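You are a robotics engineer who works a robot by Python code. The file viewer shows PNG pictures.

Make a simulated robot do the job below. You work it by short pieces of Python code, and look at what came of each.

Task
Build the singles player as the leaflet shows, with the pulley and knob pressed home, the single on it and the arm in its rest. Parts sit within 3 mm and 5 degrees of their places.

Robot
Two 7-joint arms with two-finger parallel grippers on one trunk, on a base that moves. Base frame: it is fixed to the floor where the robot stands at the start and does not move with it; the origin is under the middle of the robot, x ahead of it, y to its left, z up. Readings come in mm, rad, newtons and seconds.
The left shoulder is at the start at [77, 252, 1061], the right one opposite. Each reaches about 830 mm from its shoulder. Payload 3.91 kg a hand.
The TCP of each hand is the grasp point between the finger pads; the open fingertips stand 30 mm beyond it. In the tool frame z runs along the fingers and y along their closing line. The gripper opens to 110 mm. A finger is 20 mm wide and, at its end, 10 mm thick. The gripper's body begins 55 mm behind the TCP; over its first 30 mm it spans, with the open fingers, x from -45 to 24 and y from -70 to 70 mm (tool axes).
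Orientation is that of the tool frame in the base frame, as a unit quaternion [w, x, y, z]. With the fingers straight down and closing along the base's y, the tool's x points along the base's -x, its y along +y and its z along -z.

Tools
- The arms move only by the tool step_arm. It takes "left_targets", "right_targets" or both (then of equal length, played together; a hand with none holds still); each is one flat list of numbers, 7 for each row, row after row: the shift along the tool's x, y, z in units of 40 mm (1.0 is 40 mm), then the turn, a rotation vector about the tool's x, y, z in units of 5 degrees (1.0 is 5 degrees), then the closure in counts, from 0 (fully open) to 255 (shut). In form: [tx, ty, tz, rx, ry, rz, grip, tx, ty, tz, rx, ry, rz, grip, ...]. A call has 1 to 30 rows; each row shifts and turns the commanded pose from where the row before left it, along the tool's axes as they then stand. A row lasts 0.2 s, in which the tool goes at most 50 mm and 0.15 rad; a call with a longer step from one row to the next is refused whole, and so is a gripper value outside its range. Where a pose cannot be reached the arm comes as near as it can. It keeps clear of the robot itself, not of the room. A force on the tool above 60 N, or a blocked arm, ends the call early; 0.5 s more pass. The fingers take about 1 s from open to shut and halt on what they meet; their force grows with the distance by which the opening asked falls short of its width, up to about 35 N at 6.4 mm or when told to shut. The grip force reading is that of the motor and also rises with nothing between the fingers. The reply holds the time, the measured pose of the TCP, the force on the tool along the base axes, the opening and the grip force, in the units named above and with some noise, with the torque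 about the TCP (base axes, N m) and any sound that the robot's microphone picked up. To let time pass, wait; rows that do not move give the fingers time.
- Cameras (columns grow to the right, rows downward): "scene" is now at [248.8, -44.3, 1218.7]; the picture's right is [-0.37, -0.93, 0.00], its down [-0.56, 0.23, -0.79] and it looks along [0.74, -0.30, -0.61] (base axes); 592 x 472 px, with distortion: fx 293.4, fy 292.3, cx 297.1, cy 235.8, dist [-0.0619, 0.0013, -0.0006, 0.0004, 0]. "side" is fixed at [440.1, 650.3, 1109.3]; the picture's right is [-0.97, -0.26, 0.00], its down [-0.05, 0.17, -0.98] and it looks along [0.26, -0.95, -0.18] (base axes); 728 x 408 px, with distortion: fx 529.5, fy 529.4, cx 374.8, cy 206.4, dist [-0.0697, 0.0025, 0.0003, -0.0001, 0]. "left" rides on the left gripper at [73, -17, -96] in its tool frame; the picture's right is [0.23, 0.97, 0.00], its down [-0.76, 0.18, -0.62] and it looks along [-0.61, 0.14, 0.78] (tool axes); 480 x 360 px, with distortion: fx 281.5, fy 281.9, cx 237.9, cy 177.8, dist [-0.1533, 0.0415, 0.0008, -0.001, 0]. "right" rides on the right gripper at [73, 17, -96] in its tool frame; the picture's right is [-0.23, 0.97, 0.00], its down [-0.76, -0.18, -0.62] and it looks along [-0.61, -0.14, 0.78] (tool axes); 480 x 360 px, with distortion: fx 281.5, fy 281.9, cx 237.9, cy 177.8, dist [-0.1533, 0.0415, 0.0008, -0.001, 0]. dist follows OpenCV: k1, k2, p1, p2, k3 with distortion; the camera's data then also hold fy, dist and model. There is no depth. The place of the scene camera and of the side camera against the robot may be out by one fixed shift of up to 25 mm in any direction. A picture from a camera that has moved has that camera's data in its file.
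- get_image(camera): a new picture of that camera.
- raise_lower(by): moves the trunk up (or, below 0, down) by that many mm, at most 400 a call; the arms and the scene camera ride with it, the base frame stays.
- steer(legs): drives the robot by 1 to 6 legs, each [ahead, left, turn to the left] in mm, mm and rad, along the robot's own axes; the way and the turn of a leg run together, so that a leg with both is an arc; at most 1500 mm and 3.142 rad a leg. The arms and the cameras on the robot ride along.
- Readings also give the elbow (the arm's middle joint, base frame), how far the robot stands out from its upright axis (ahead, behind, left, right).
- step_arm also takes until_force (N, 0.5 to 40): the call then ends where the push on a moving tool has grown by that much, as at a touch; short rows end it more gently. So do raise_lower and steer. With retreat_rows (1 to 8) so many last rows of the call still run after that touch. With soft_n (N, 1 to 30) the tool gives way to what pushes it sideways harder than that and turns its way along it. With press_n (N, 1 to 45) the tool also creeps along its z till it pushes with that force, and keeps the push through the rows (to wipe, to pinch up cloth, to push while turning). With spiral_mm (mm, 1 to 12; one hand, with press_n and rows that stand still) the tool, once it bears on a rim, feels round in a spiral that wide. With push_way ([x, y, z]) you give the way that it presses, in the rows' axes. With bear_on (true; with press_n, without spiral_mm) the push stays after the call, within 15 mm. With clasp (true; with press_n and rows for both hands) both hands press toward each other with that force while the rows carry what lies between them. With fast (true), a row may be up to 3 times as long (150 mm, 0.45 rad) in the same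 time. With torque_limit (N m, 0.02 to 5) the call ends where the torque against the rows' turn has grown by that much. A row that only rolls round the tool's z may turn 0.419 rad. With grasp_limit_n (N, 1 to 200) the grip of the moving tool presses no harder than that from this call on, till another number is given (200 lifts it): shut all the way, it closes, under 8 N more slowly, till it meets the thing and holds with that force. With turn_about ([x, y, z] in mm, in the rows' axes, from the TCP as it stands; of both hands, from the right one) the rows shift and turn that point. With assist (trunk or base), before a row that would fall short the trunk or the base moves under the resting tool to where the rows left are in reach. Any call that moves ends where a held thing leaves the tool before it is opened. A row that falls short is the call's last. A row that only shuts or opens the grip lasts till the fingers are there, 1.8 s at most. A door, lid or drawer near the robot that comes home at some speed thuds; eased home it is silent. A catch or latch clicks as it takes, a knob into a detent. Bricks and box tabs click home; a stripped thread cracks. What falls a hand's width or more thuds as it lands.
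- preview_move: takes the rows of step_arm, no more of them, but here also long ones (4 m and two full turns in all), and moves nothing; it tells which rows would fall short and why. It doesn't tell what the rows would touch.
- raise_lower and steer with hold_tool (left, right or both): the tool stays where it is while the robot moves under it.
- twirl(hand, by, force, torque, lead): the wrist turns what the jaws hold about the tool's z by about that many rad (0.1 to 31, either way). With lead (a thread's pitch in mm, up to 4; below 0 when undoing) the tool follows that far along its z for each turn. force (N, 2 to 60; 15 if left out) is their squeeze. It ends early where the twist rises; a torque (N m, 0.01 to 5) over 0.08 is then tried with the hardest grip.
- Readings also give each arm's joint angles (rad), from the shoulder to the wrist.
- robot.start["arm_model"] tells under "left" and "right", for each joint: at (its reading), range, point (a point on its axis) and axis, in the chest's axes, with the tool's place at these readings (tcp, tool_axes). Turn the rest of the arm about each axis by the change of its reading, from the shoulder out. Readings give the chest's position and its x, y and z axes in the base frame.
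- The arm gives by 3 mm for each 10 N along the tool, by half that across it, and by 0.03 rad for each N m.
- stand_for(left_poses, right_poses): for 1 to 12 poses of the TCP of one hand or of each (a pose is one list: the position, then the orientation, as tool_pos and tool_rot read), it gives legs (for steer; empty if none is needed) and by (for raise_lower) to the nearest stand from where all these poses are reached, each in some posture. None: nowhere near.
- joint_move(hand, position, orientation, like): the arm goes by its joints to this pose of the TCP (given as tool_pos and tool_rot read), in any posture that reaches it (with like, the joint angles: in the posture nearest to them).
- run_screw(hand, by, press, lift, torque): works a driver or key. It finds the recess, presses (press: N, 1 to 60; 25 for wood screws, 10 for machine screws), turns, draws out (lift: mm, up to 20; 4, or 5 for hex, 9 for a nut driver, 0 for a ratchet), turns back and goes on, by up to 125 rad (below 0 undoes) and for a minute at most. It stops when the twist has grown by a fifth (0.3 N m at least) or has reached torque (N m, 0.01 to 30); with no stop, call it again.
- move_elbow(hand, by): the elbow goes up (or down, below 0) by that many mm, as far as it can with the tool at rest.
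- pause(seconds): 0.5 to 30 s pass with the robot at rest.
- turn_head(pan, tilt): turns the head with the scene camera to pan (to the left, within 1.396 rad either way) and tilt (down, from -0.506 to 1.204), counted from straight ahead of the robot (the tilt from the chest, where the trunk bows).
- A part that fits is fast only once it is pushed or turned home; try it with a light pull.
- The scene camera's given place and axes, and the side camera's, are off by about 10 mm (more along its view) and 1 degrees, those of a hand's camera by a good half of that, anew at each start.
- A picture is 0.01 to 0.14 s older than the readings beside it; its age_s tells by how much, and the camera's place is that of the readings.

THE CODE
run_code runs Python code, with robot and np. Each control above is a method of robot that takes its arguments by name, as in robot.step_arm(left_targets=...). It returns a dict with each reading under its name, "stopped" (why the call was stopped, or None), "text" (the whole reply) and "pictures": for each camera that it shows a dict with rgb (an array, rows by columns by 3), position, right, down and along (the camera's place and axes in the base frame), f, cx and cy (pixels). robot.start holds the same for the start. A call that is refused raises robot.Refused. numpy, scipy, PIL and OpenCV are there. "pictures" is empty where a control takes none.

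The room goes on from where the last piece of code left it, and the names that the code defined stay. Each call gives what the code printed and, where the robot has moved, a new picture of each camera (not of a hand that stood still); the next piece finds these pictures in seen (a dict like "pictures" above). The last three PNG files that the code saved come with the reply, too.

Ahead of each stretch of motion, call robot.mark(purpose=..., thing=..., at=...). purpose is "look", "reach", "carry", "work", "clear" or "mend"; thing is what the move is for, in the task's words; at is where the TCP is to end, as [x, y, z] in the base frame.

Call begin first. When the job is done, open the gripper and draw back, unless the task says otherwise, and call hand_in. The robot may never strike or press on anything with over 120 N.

Request:
begin()

```text
The code runs in /workdir/runs/start0.
time_s: 0.0
left_tool_pos: [501.6, 212.4, 1039.3]
left_tool_rot: [0.0, -0.001, 1.0, 0.0]
left_ft_force: [-0.4, 0.3, 0.4]
left_ft_torque: [0.0, -0.01, 0.0]
left_width: 110.0
left_grip_force: 0.0
left_joint angles: [2.248, 0.707, -1.213, 1.744, -1.4, 1.977, -2.054]
left_elbow: [349.1, 448.2, 1102.4]
right_tool_pos: [404.0, -154.4, 1106.1]
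right_tool_rot: [0.0, 0.0, 1.0, 0.0]
right_ft_force: [0.0, 0.2, 0.3]
right_ft_torque: [0.0, 0.0, 0.03]
right_width: 109.8
right_grip_force: 0.2
right_joint angles: [2.416, 0.621, -1.148, 1.936, -1.108, 2.011, -1.672]
right_elbow: [349.2, -425.3, 1154.4]
trunk travel left (down, up): [-324.0, 190.0]
robot x, y, heading: [-3.3, -0.4, -0.002]
stands out: [552.0, 312.0, 523.0, 497.0]
chest position: [59.3, -0.2, 1072.0]
chest axes: [[0.8453, 0.0, -0.5343], [0.0, 1.0, 0.0], [0.5343, 0.0, 0.8453]]
head pan, tilt: [-0.384, 0.654]
at 0 s; pictures: scene, right, left, side
```

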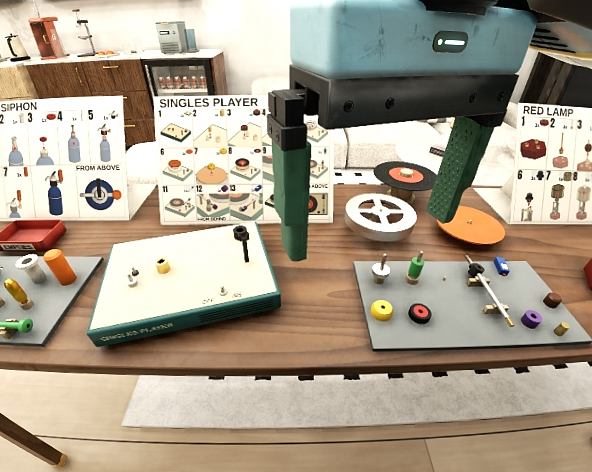

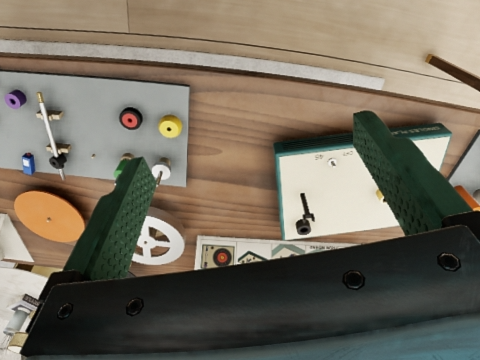

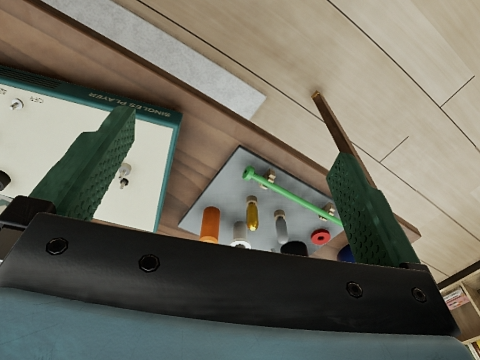

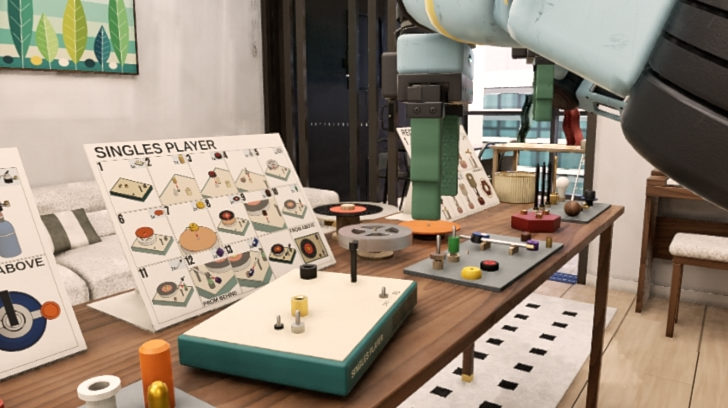

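```python
import cv2, json
from PIL import Image
print(robot.start.keys())
for k,p in robot.start['pictures'].items():
    print(k,{a:(b if a!='rgb' else b.shape) for a,b in p.items()})
print(robot.start['arm_model'])
def crop(rgb,box,s,name):
    x0,y0,x1,y1=box
    im=Image.fromarray(np.asarray(rgb,dtype=np.uint8)[y0:y1,x0:x1]).resize(((x1-x0)*s,(y1-y0)*s),Image.LANCZOS)
    im.save(name)
P=robot.start['pictures']
crop(P['side']['rgb'],(70,120,350,340),5,'a.png')
crop(P['scene']['rgb'],(150,85,340,230),7,'b.png')
crop(P['scene']['rgb'],(330,150,592,360),5,'c.png')
```

```text
dict_keys(['stopped', 'text', 'time_s', 'left_tool_pos', 'left_tool_rot', 'left_ft_force', 'left_ft_torque', 'left_width', 'left_grip_force', 'left_joint angles', 'left_elbow', 'right_tool_pos', 'right_tool_rot', 'right_ft_force', 'right_ft_torque', 'right_width', 'right_grip_force', 'right_joint angles', 'right_elbow', 'trunk travel left (down, up)', 'robot x, y, heading', 'stands out', 'chest position', 'chest axes', 'head pan, tilt', 'pictures', 'arm_model'])
scene {'position': array([ 248.8,  -44.3, 1218.7]), 'right': array([-0.374 , -0.9274,  0.    ]), 'down': array([-0.5643,  0.2276, -0.7935]), 'along': array([ 0.736 , -0.2968, -0.6085]), 'f': 293.4, 'cx': 297.1, 'cy': 235.8, 'fy': 292.3, 'dist': array([-0.0619,  0.0013, -0.0006,  0.0004,  0.    ]), 'model': 'radial', 'age_s': 0.137, 'rgb': (472, 592, 3)}
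right {'position': array([ 330.1, -137.7, 1201.8]), 'right': array([0.2286, 0.9735, 0.0019]), 'down': array([ 0.7611, -0.18  ,  0.6231]), 'along': array([ 0.607 , -0.141 , -0.7821]), 'f': 281.5, 'cx': 237.9, 'cy': 177.8, 'fy': 281.9, 'dist': array([-0.1533,  0.0415,  0.0008, -0.001 ,  0.    ]), 'model': 'radial', 'age_s': 0.122, 'rgb': (360, 480, 3)}
left {'position': array([ 428.7,  196.3, 1134. ]), 'right': array([-0.2274,  0.9738, -0.0019]), 'down': array([0.7603, 0.1788, 0.6244]), 'along': array([ 0.6085,  0.1405, -0.781 ]), 'f': 281.5, 'cx': 237.9, 'cy': 177.8, 'fy': 281.9, 'dist': array([-0.1533,  0.0415,  0.0008, -0.001 ,  0.    ]), 'model': 'radial', 'age_s': 0.112, 'rgb': (360, 480, 3)}
side {'position': array([ 440.1,  650.3, 1109.3]), 'right': array([-0.9654, -0.2609,  0.    ]), 'down': array([-0.0464,  0.1717, -0.9841]), 'along': array([ 0.2567, -0.95  , -0.1779]), 'f': 529.5, 'cx': 374.8, 'cy': 206.4, 'fy': 529.4, 'dist': array([-0.0697,  0.0025,  0.0003, -0.0001,  0.    ]), 'model': 'radial', 'age_s': 0.112, 'rgb': (408, 728, 3)}
{'left': {'at': [2.24816, 0.70721, -1.21265, 1.74323, -1.39993, 1.97798, -2.0539], 'range': [[-1.15192, 2.96706], [-0.40143, 2.56563], [-2.56563, 2.56563], [0.03491, 2.51327], [-2.86234, 2.86234], [-2.00713, 2.00713], [-3.00197, 3.00197]], 'point': [[20.0, 182.0, 0.0], [20.0, 252.0, 0.0], [79.1, 316.9, 47.6], [224.8, 446.8, 178.2], [258.2, 382.5, 251.0], [289.4, 212.7, 368.6], [318.8, 212.7, 322.2]], 'axis': [[0.0, -1.0, 0.0], [-0.6268, 0.0, 0.7792], [-0.5924, -0.6497, -0.4765], [0.7645, -0.2665, -0.587], [-0.149, 0.8129, -0.5631], [0.7481, 0.465, 0.4734], [-0.5348, 0.0002, 0.845]], 'slides': [False, False, False, False, False, False, False], 'tcp': [391.0, 212.6, 208.1], 'tool_axes': [[-0.845, -0.0006, -0.5348], [-0.0004, 1.0, -0.0005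], [0.5348, -0.0002, -0.845]]}, 'right': {'at': [2.41536, 0.62116, -1.14808, 1.9347, -1.10863, 2.00992, -1.67203], 'range': [[-1.15192, 2.96706], [-0.40143, 2.56563], [-2.56563, 2.56563], [0.03491, 2.51327], [-2.86234, 2.86234], [-2.00713, 2.00713], [-3.00197, 3.00197]], 'point': [[20.0, -182.0, 0.0], [20.0, -252.0, 0.0], [73.9, -310.1, 60.7], [201.1, -423.4, 222.4], [202.0, -343.3, 286.8], [170.8, -155.3, 372.3], [200.2, -155.2, 325.8]], 'axis': [[0.0, -1.0, 0.0], [0.7476, 0.0, -0.6641], [0.5401, -0.5819, 0.608], [-0.8404, -0.3336, 0.4272], [-0.1495, 0.9002, 0.409], [-0.8411, 0.1017, -0.5313], [0.5341, 0.0005, -0.8454]], 'slides': [False, False, False, False, False, False, False], 'tcp': [272.3, -155.2, 211.6], 'tool_axes': [[-0.8454, 0.0006, -0.5341], [0.0003, 1.0, 0.0007], [0.5341, 0.0005, -0.8454]]}}
at 0 s; pictures: a.png, b.png, c.png
```

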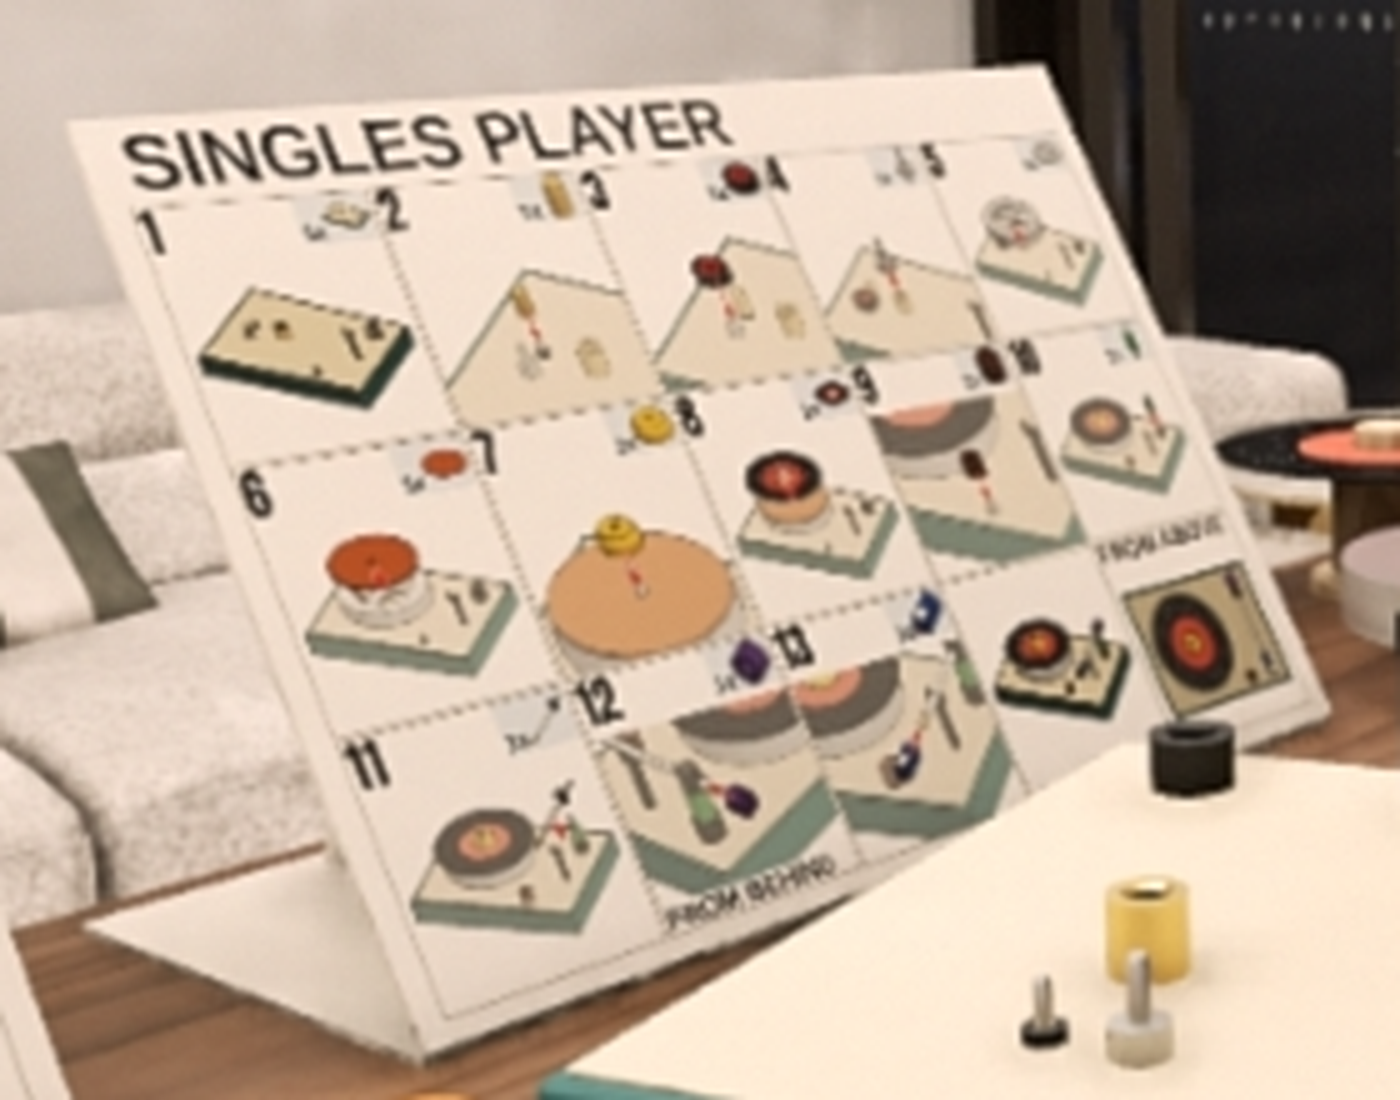

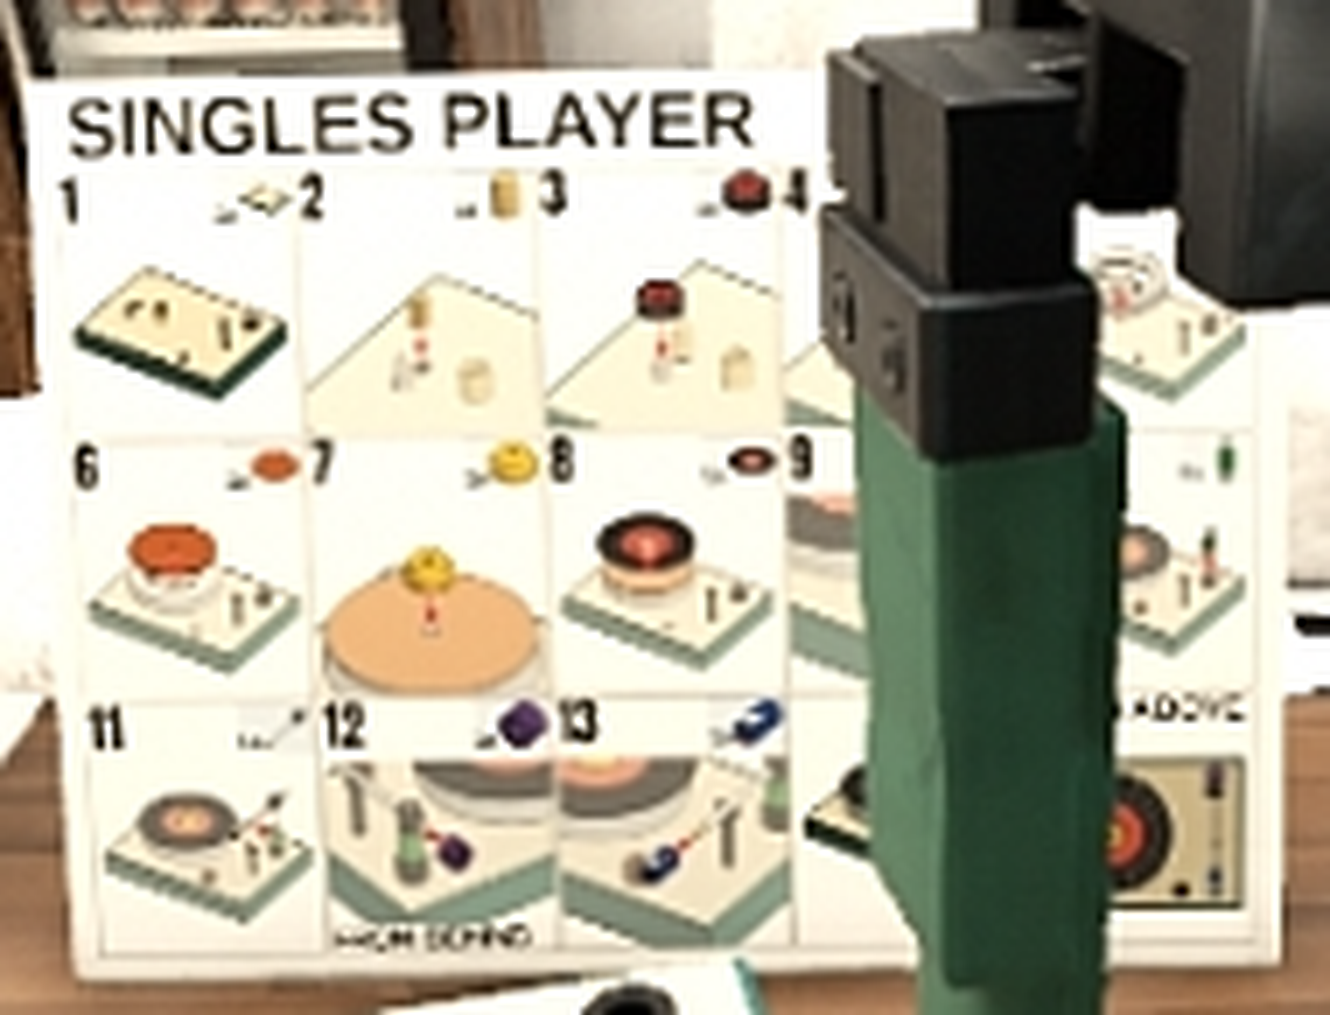

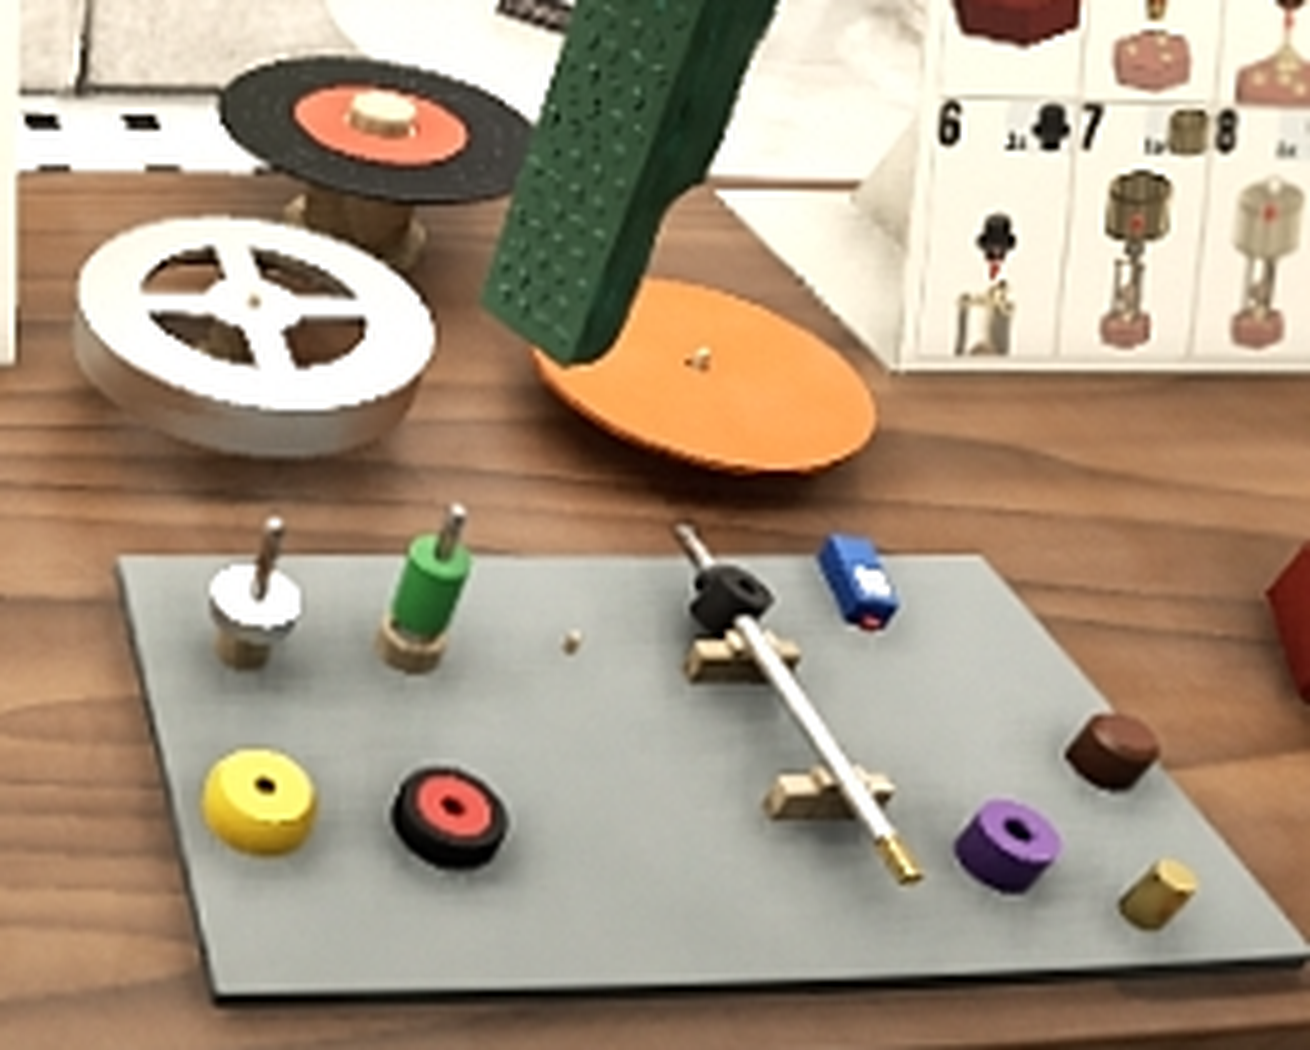

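```python
from scipy.spatial.transform import Rotation as Rot
def grab(cam,n=6):
    acc=None
    for i in range(n):
        r=robot.get_image(camera=cam); p=r['pictures'][cam]
        a=np.asarray(p['rgb'],float)
        acc=a if acc is None else acc+a
    p=dict(p); p['rgb']=np.clip(acc/n,0,255).round().astype(np.uint8); p['f32']=acc/n
    return p
r=robot.get_image(camera='scene'); print(r['text'], r.keys())
S0=grab('scene',10); D0=grab('side',10); R0=grab('right',10); L0=grab('left',10)
crop(D0['rgb'],(300,180,600,310),5,'a.png')
crop(D0['rgb'],(170,220,430,408),5,'b.png')
crop(R0['rgb'],(0,60,240,280),6,'c.png')
```

```text
taken dict_keys(['stopped', 'text', 'taken', 'pictures'])
at 0 s; pictures: a.png, b.png, c.png
```

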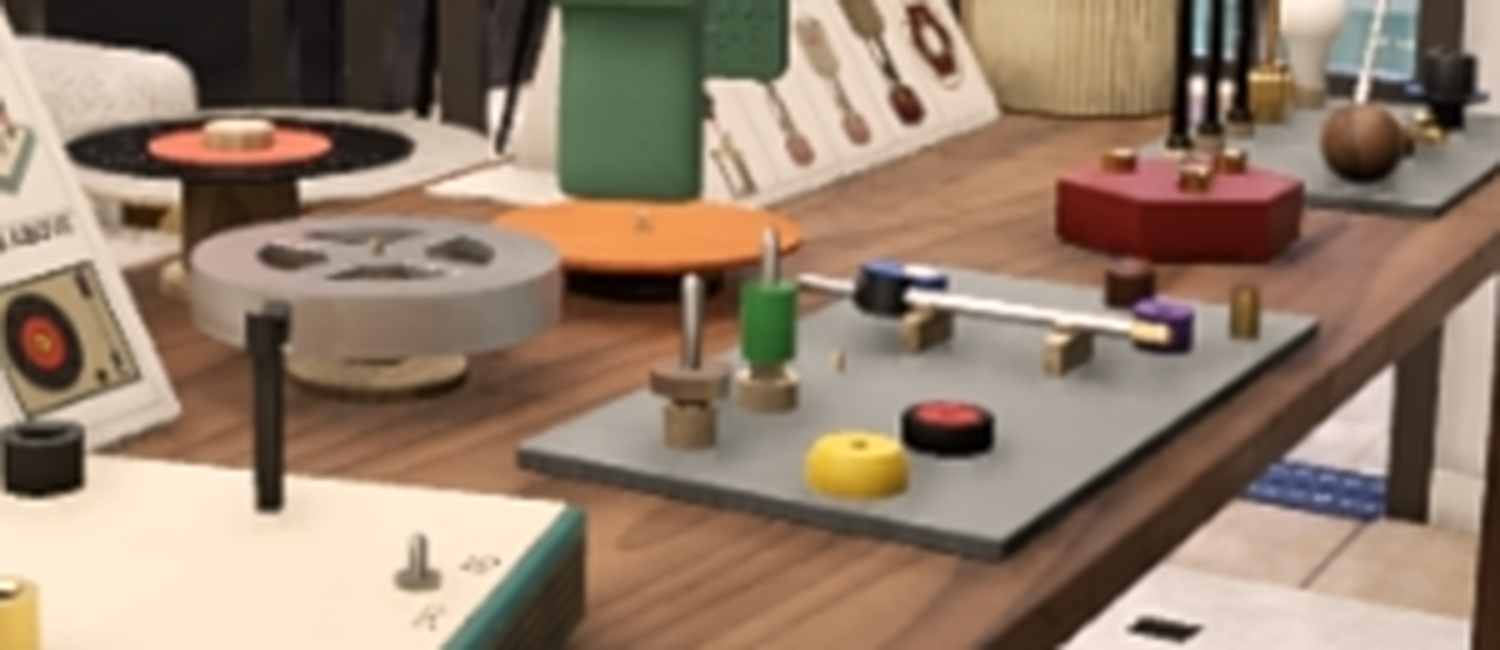

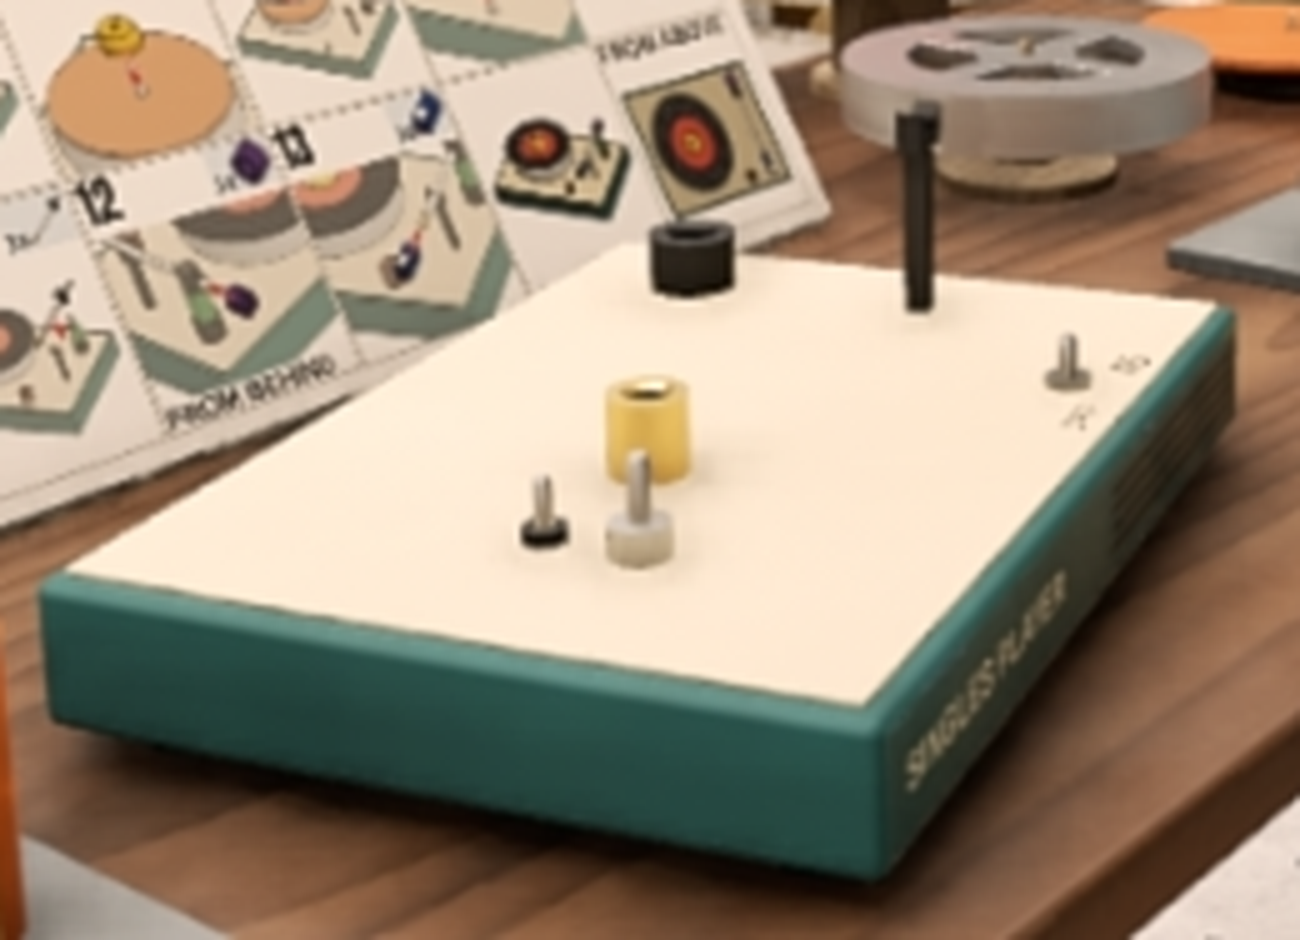

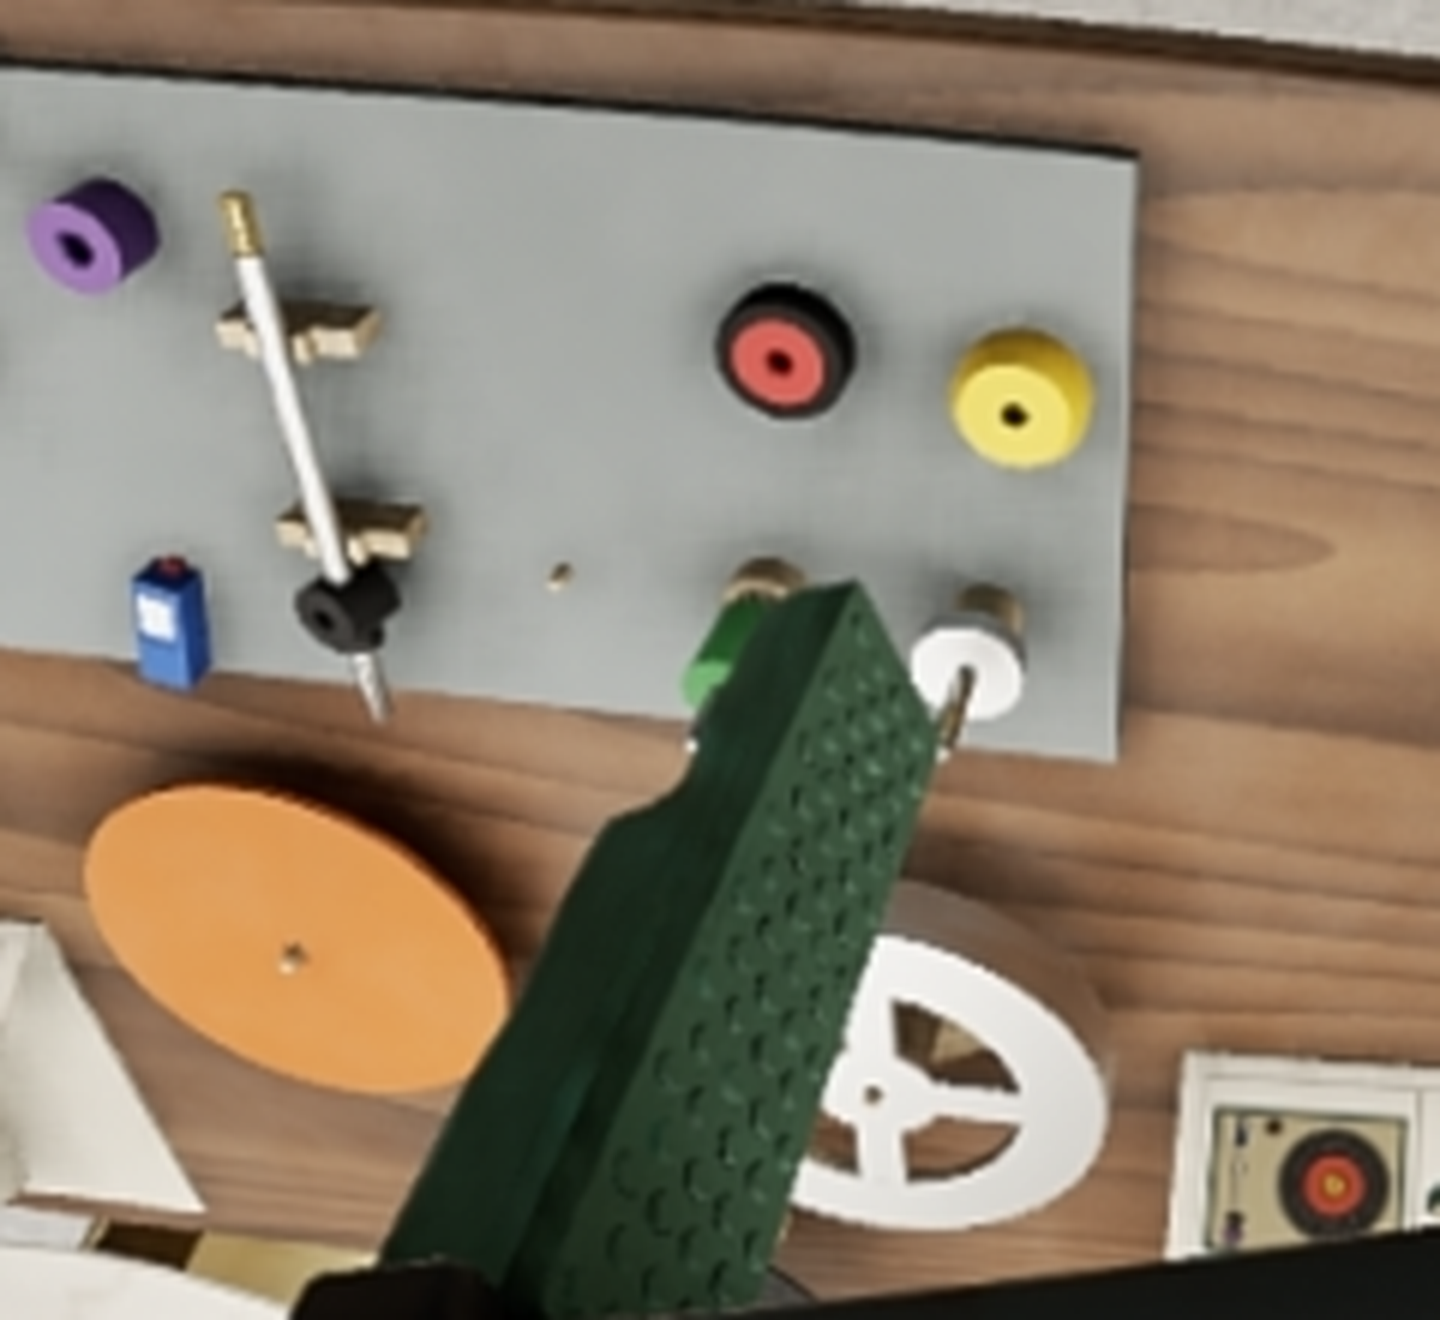

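```python
crop(S0['rgb'],(80,210,300,355),6,'a.png')
crop(R0['rgb'],(260,110,460,260),7,'b.png')
crop(L0['rgb'],(0,60,200,240),7,'c.png')
```

```text
at 0 s; pictures: a.png, b.png, c.png
```

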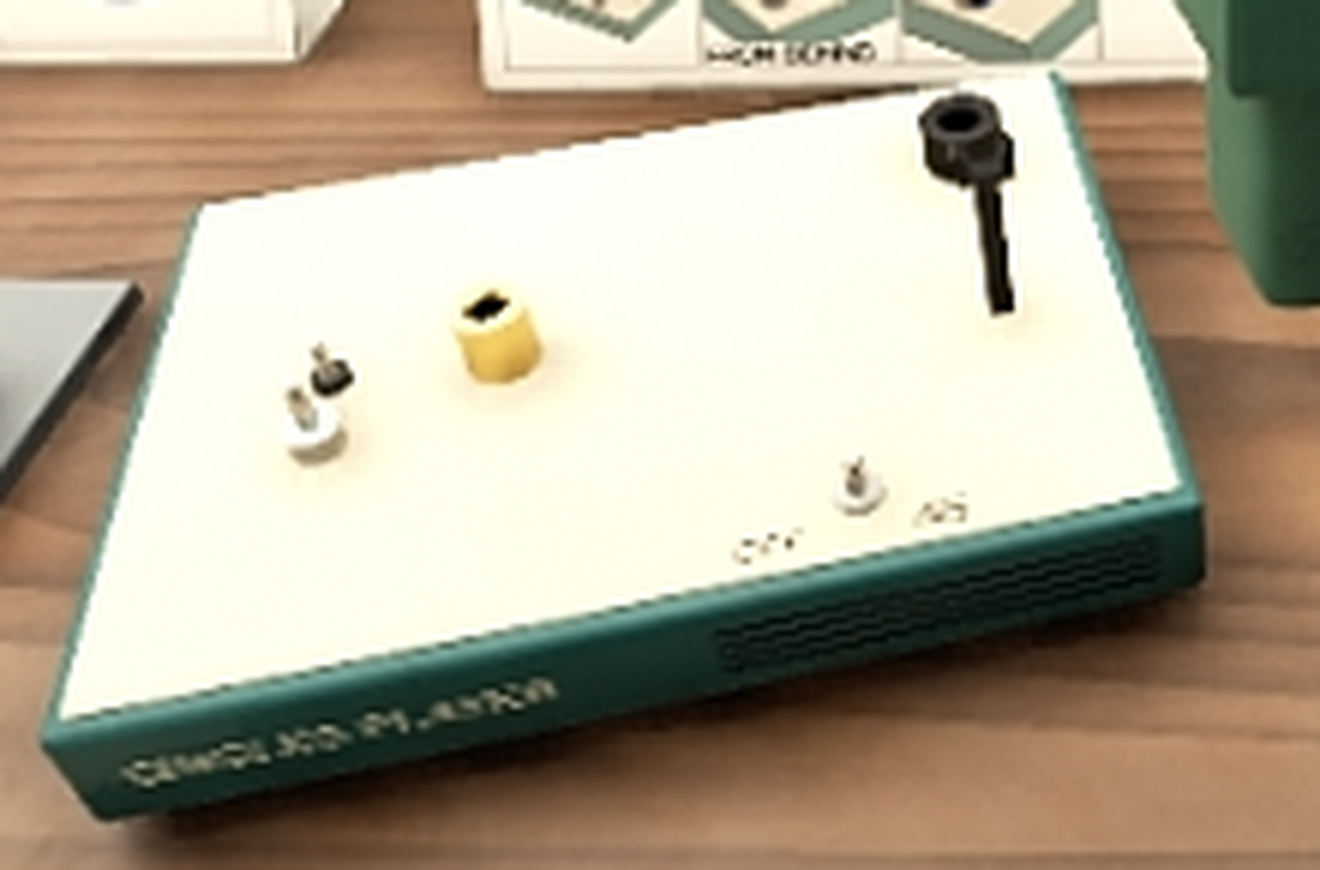

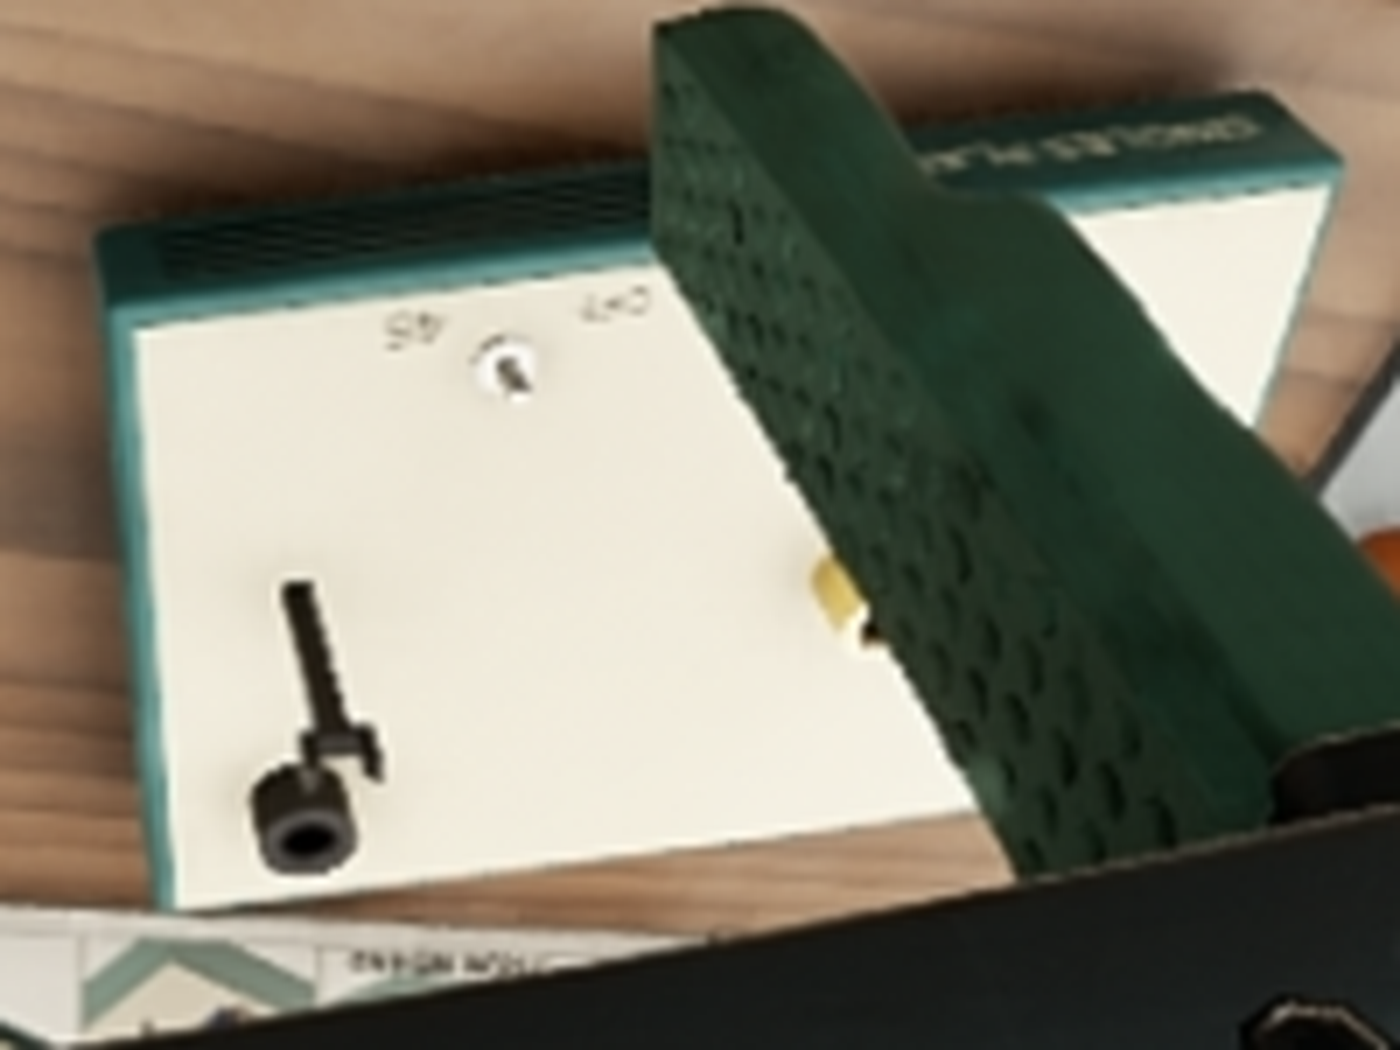

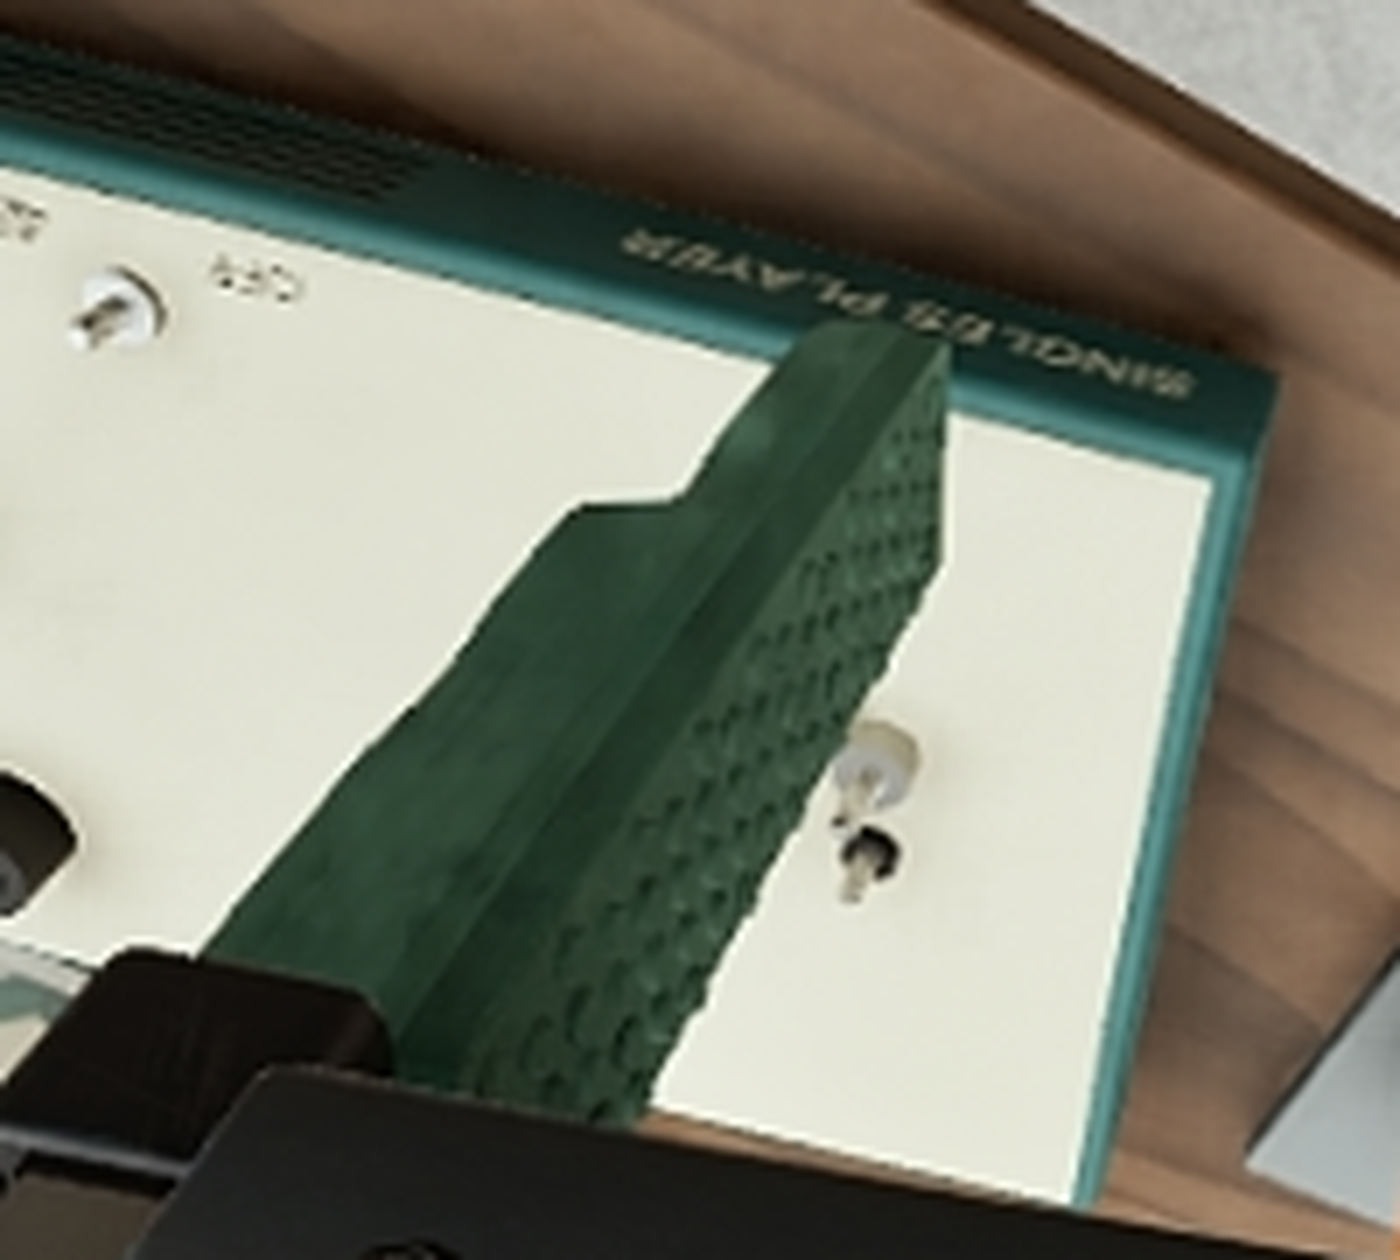

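```python
from scipy.optimize import least_squares
np.set_printoptions(precision=1,suppress=True,linewidth=160)
VIEWS={'S0':('scene',S0),'D0':('side',D0),'R0':('right',R0),'L0':('left',L0)}
CORR={c:np.zeros(6) for c in ['scene','side','right','left']}
def campose(cam,p,corr=None):
    c=(corr or CORR)[cam]
    R=np.array([p['right'],p['down'],p['along']],float).T
    u,_,vt=np.linalg.svd(R); R=u@vt
    return np.array(p['position'],float)+R@c[:3], R@Rot.from_rotvec(c[3:]).as_matrix()
def proj(cam,p,X,corr=None):
    t,R=campose(cam,p,corr)
    Y=(np.atleast_2d(np.asarray(X,float))-t)@R
    x=Y[:,0]/Y[:,2]; y=Y[:,1]/Y[:,2]; k1,k2,p1,p2,k3=p['dist']; r2=x*x+y*y
    d=1+k1*r2+k2*r2*r2
    xd=x*d+2*p1*x*y+p2*(r2+2*x*x); yd=y*d+p1*(r2+2*y*y)+2*p2*x*y
    return np.stack([p['f']*xd+p['cx'],p['fy']*yd+p['cy']],1)
def ray(cam,p,uv):
    t,R=campose(cam,p)
    K=np.array([[p['f'],0,p['cx']],[0,p['fy'],p['cy']],[0,0,1]])
    n=cv2.undistortPointsIter(np.array([[uv]],float),K,np.array(p['dist'],float),None,None,(3,100,1e-9))[0,0]
    d=R@np.array([n[0],n[1],1]); return t,d/np.linalg.norm(d)
def onz(cam,p,uv,z):
    t,d=ray(cam,p,uv); return t+d*(z-t[2])/d[2]
OBS=[]
def U(x0,y0,s,X,Y): return (x0+(X+.5)/s-.5,y0+(Y+.5)/s-.5)
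def add(view,x0,y0,s,d,sig=0.5):
    for k,(X,Y) in d.items(): OBS.append((view,k,np.array(U(x0,y0,s,X,Y)),sig))
add('S0',80,210,6,dict(dFL=(62,720),dFR=(1183,487),dBR=(1052,72),dBL=(203,207),bear=(487,305),sock=(958,120),mtip=(318,348),itip=(294,388),ktip=(855,460),restb=(1002,308)))
add('S0',330,150,5,dict(tBL=(118,557),tFL=(216,994),yel=(265,785),idl=(452,806),pur=(1018,829),pul=(1174,877),knob=(1122,736),sptip=(275,522),pitip=(457,510),peg=(573,635),plat=(254,300),matp=(703,352),sinp=(382,106),hub=(745,584),afront=(910,878),arear=(682,528)))
add('D0',300,180,5,dict(tBL=(518,450),tFL=(1001,545),yel=(858,444),idl=(948,410),pur=(1166,306),pul=(1245,289),knob=(1131,264),sptip=(694,275),pitip=(771,229),peg=(838,350),plat=(377,243),matp=(644,213),sinp=(239,127),afront=(1170,333),arear=(800,283)))
add('D0',170,220,5,dict(dFL=(865,704),dFR=(1218,303),dBL=(62,572),dBR=(625,241),bear=(647,388),sock=(692,230),mtip=(542,477),itip=(638,452),ktip=(1069,335),restb=(920,309)))
add('R0',0,60,6,dict(tFL=(1138,160),tBL=(1116,760),yel=(1014,414),idl=(779,361),pur=(76,248),sptip=(943,755),pitip=(692,745),peg=(555,583),plat=(873,1095),matp=(288,964),hub=(322,614),afront=(232,193),arear=(383,720)))
add('R0',260,110,7,dict(dFR=(133,331),dFL=(1330,185),dBR=(177,908),sock=(308,838),ktip=(521,394),restb=(298,590)))
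add('L0',0,60,7,dict(dFL=(1213,481),dBL=(1073,1205),ktip=(80,340),itip=(840,822),mtip=(849,897)))
KNOWN=[]  # (view, X, uv, sig)
LEVEL=[['dFL','dFR','dBL','dBR','restb'],['tFL','tBL']]
PRI={}    # name:(xyz,sig3)
PT={}
def tri(name):
    A=np.zeros((3,3));b=np.zeros(3)
    for v,k,uv,s in OBS:
        if k==name:
            t,d=ray(*VIEWS[v],uv); M=np.eye(3)-np.outer(d,d); A+=M;b+=M@t
    return np.linalg.lstsq(A,b,rcond=None)[0]
def bundle(show=True):
    from collections import Counter
    cnt=Counter(o[1] for o in OBS); names=[k for k in cnt if cnt[k]>1 or k in PRI]
    cams=list(CORR)
    x0=np.concatenate([CORR[c] for c in cams]+[PT[n] if n in PT else (tri(n) if cnt[n]>1 else PRI[n][0]) for n in names])
    byv={}
    for v,k,uv,s in OBS:
        if k in names: byv.setdefault(v,[]).append((names.index(k),uv,s))
    def res(x,det=False):
        corr={c:x[6*i:6*i+6] for i,c in enumerate(cams)}; X=x[6*len(cams):].reshape(-1,3); out=[]
        for v,l in byv.items():
            e=proj(*VIEWS[v],X[[a[0] for a in l]],corr)-np.array([a[1] for a in l])
            if det:
                print(v,'rms %.2f'%np.sqrt((e**2).mean()),[(names[a[0]],ee.round(1).tolist()) for a,ee in zip(l,e) if np.abs(ee).max()>1])
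            out.append((e/np.array([a[2] for a in l])[:,None]).ravel())
        for v,Xk,uv,s in KNOWN:
            e=proj(*VIEWS[v],Xk,corr)[0]-uv; out.append(e/s)
            if det: print('known',v,e)
        for c in cams:
            st,sr=(15,.0175) if c in('scene','side') else (5,.01)
            out.append(corr[c][:3]/st); out.append(corr[c][3:]/sr)
        for g in LEVEL:
            z=np.array([X[names.index(n),2] for n in g if n in names]); out.append((z-z.mean())/0.5)
        for n,(xx,sg) in PRI.items():
            if n in names: out.append((X[names.index(n)]-xx)/np.array(sg))
        return np.concatenate(out)
    s=least_squares(res,x0,loss='soft_l1',f_scale=1.5,x_scale='jac')
    for i,c in enumerate(cams): CORR[c]=s.x[6*i:6*i+6]
    for n,X in zip(names,s.x[6*len(cams):].reshape(-1,3)): PT[n]=X
    if show:
        res(s.x,True)
        sd=np.sqrt(np.diag(np.linalg.inv(s.jac.T@s.jac)))
        for i,c in enumerate(cams): print(c,CORR[c][:3],np.degrees(CORR[c][3:]).round(2).tolist(),'sd',sd[6*i:6*i+3])
        for i,n in enumerate(names): print(n,PT[n],sd[24+3*i:27+3*i])
bundle()
def Rq(q): return Rot.from_quat([q[1],q[2],q[3],q[0]]).as_matrix()
def qR(R):
    q=Rot.from_matrix(R).as_quat(); return [float(q[3]),float(q[0]),float(q[1]),float(q[2])]
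st=robot.start
def tips(r,h):
    w=r[h+'_width']/2
    return np.array(r[h+'_tool_pos'])+np.array([[10,-w,30],[-10,-w,30],[10,w,30],[-10,w,30]])@Rq(r[h+'_tool_rot']).T
for v in VIEWS:
    for h in('left','right'): print(v,h,proj(*VIEWS[v],tips(st,h)).round(1).tolist())
crop(S0['rgb'],(260,170,480,275),6,'a.png')
crop(D0['rgb'],(400,90,580,230),7,'b.png')
crop(L0['rgb'],(300,120,420,240),8,'c.png')
```

```text
S0 rms 0.18 []
D0 rms 0.21 []
R0 rms 0.21 []
L0 rms 0.24 []
scene [-12.9   0.   28. ] [-0.79, -0.07, -0.89] sd [4.5 4.3 4.1]
side [-5.8 22.8  6.5] [0.1, 0.5, 0.36] sd [ 6.9  6.2 10.4]
right [-1.6 -2.3  0.6] [0.26, 0.07, 0.18] sd [4.8 4.1 4. ]
left [ 1.   2.6 -5.1] [0.09, 0.06, -0.2] sd [4.2 4.1 4.5]
dFL [611.3 155.3 827.2] [6.  4.4 7.5]
dFR [ 588.6 -131.7  827.1] [5.7 5.1 7.5]
dBR [ 794.7 -148.4  827.2] [8.8 5.8 7.6]
dBL [818.2 139.2 827.2] [9.2 4.8 7.6]
bear [706.3  43.4 850. ] [7.3 4.3 7.2]
sock [ 753.6 -107.9  845. ] [8.1 5.2 7.3]
mtip [713.3  92.8 843.7] [7.4 4.3 7.3]
itip [686.4  94.8 853.1] [7.  4.2 7.2]
ktip [616.2 -47.4 842. ] [6.  4.4 7.3]
restb [ 676.9 -101.9  827.3] [6.9 5.  7.5]
tBL [ 642.5 -314.7  786.3] [6.9 7.7 8.2]
tFL [ 457.4 -243.4  786.1] [4.7 6.4 8.2]
yel [ 510.5 -293.5  803.5] [5.2 7.2 8. ]
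idl [ 480.3 -349.   802.5] [5.2 8.1 8.1]
pur [ 394.7 -520.7  807.4] [ 5.4 11.6  8.3]
pul [ 358.6 -552.7  809.1] [ 5.5 12.5  8.4]
knob [ 407.1 -598.3  807.7] [ 5.8 13.5  8.4]
sptip [ 577.4 -330.6  855.5] [6.  7.8 7.2]
pitip [ 554.7 -392.7  860.9] [5.9 8.9 7.2]
peg [ 531.  -452.1  796.9] [ 6.  10.1  8.2]
plat [ 725.9 -426.4  838.3] [8.3 9.7 7.5]
matp [ 641.9 -629.4  814.7] [ 8.  13.8  8.1]
sinp [ 836.6 -578.8  859.6] [10.6 13.   7.4]
hub [ 508.8 -506.   825. ] [ 7.3 14.1 11.2]
afront [ 394.9 -465.6  809.1] [ 5.2 10.4  8.2]
arear [ 555.7 -528.5  807.8] [ 6.5 11.6  8.1]
S0 left [[-24.0, 317.2], [-15.3, 299.7], [-143.9, 344.8], [-134.1, 327.1]]
S0 right [[447.9, 225.6], [429.6, 211.6], [312.8, 261.9], [300.8, 242.8]]
D0 left [[460.6, 194.5], [439.3, 193.8], [446.5, 217.0], [419.6, 215.8]]
D0 right [[548.1, 118.1], [534.7, 118.1], [553.2, 119.1], [537.8, 119.0]]
R0 left [[623.1, 121.5], [602.7, 142.1], [1074.8, 46.4], [949.6, 92.2]]
R0 right [[136.4, 152.1], [151.5, 180.6], [347.3, 107.7], [347.7, 142.3]]
L0 left [[131.4, 98.3], [130.8, 132.6], [336.5, 141.9], [322.1, 170.3]]
L0 right [[7506105.6, 2697630.6], [132159499.8, 41802176.0], [94762235.9, 40250048.0], [1.3429579392809336e+16, 4894884258887002.0]]
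at 0 s; pictures: a.png, b.png, c.png
```

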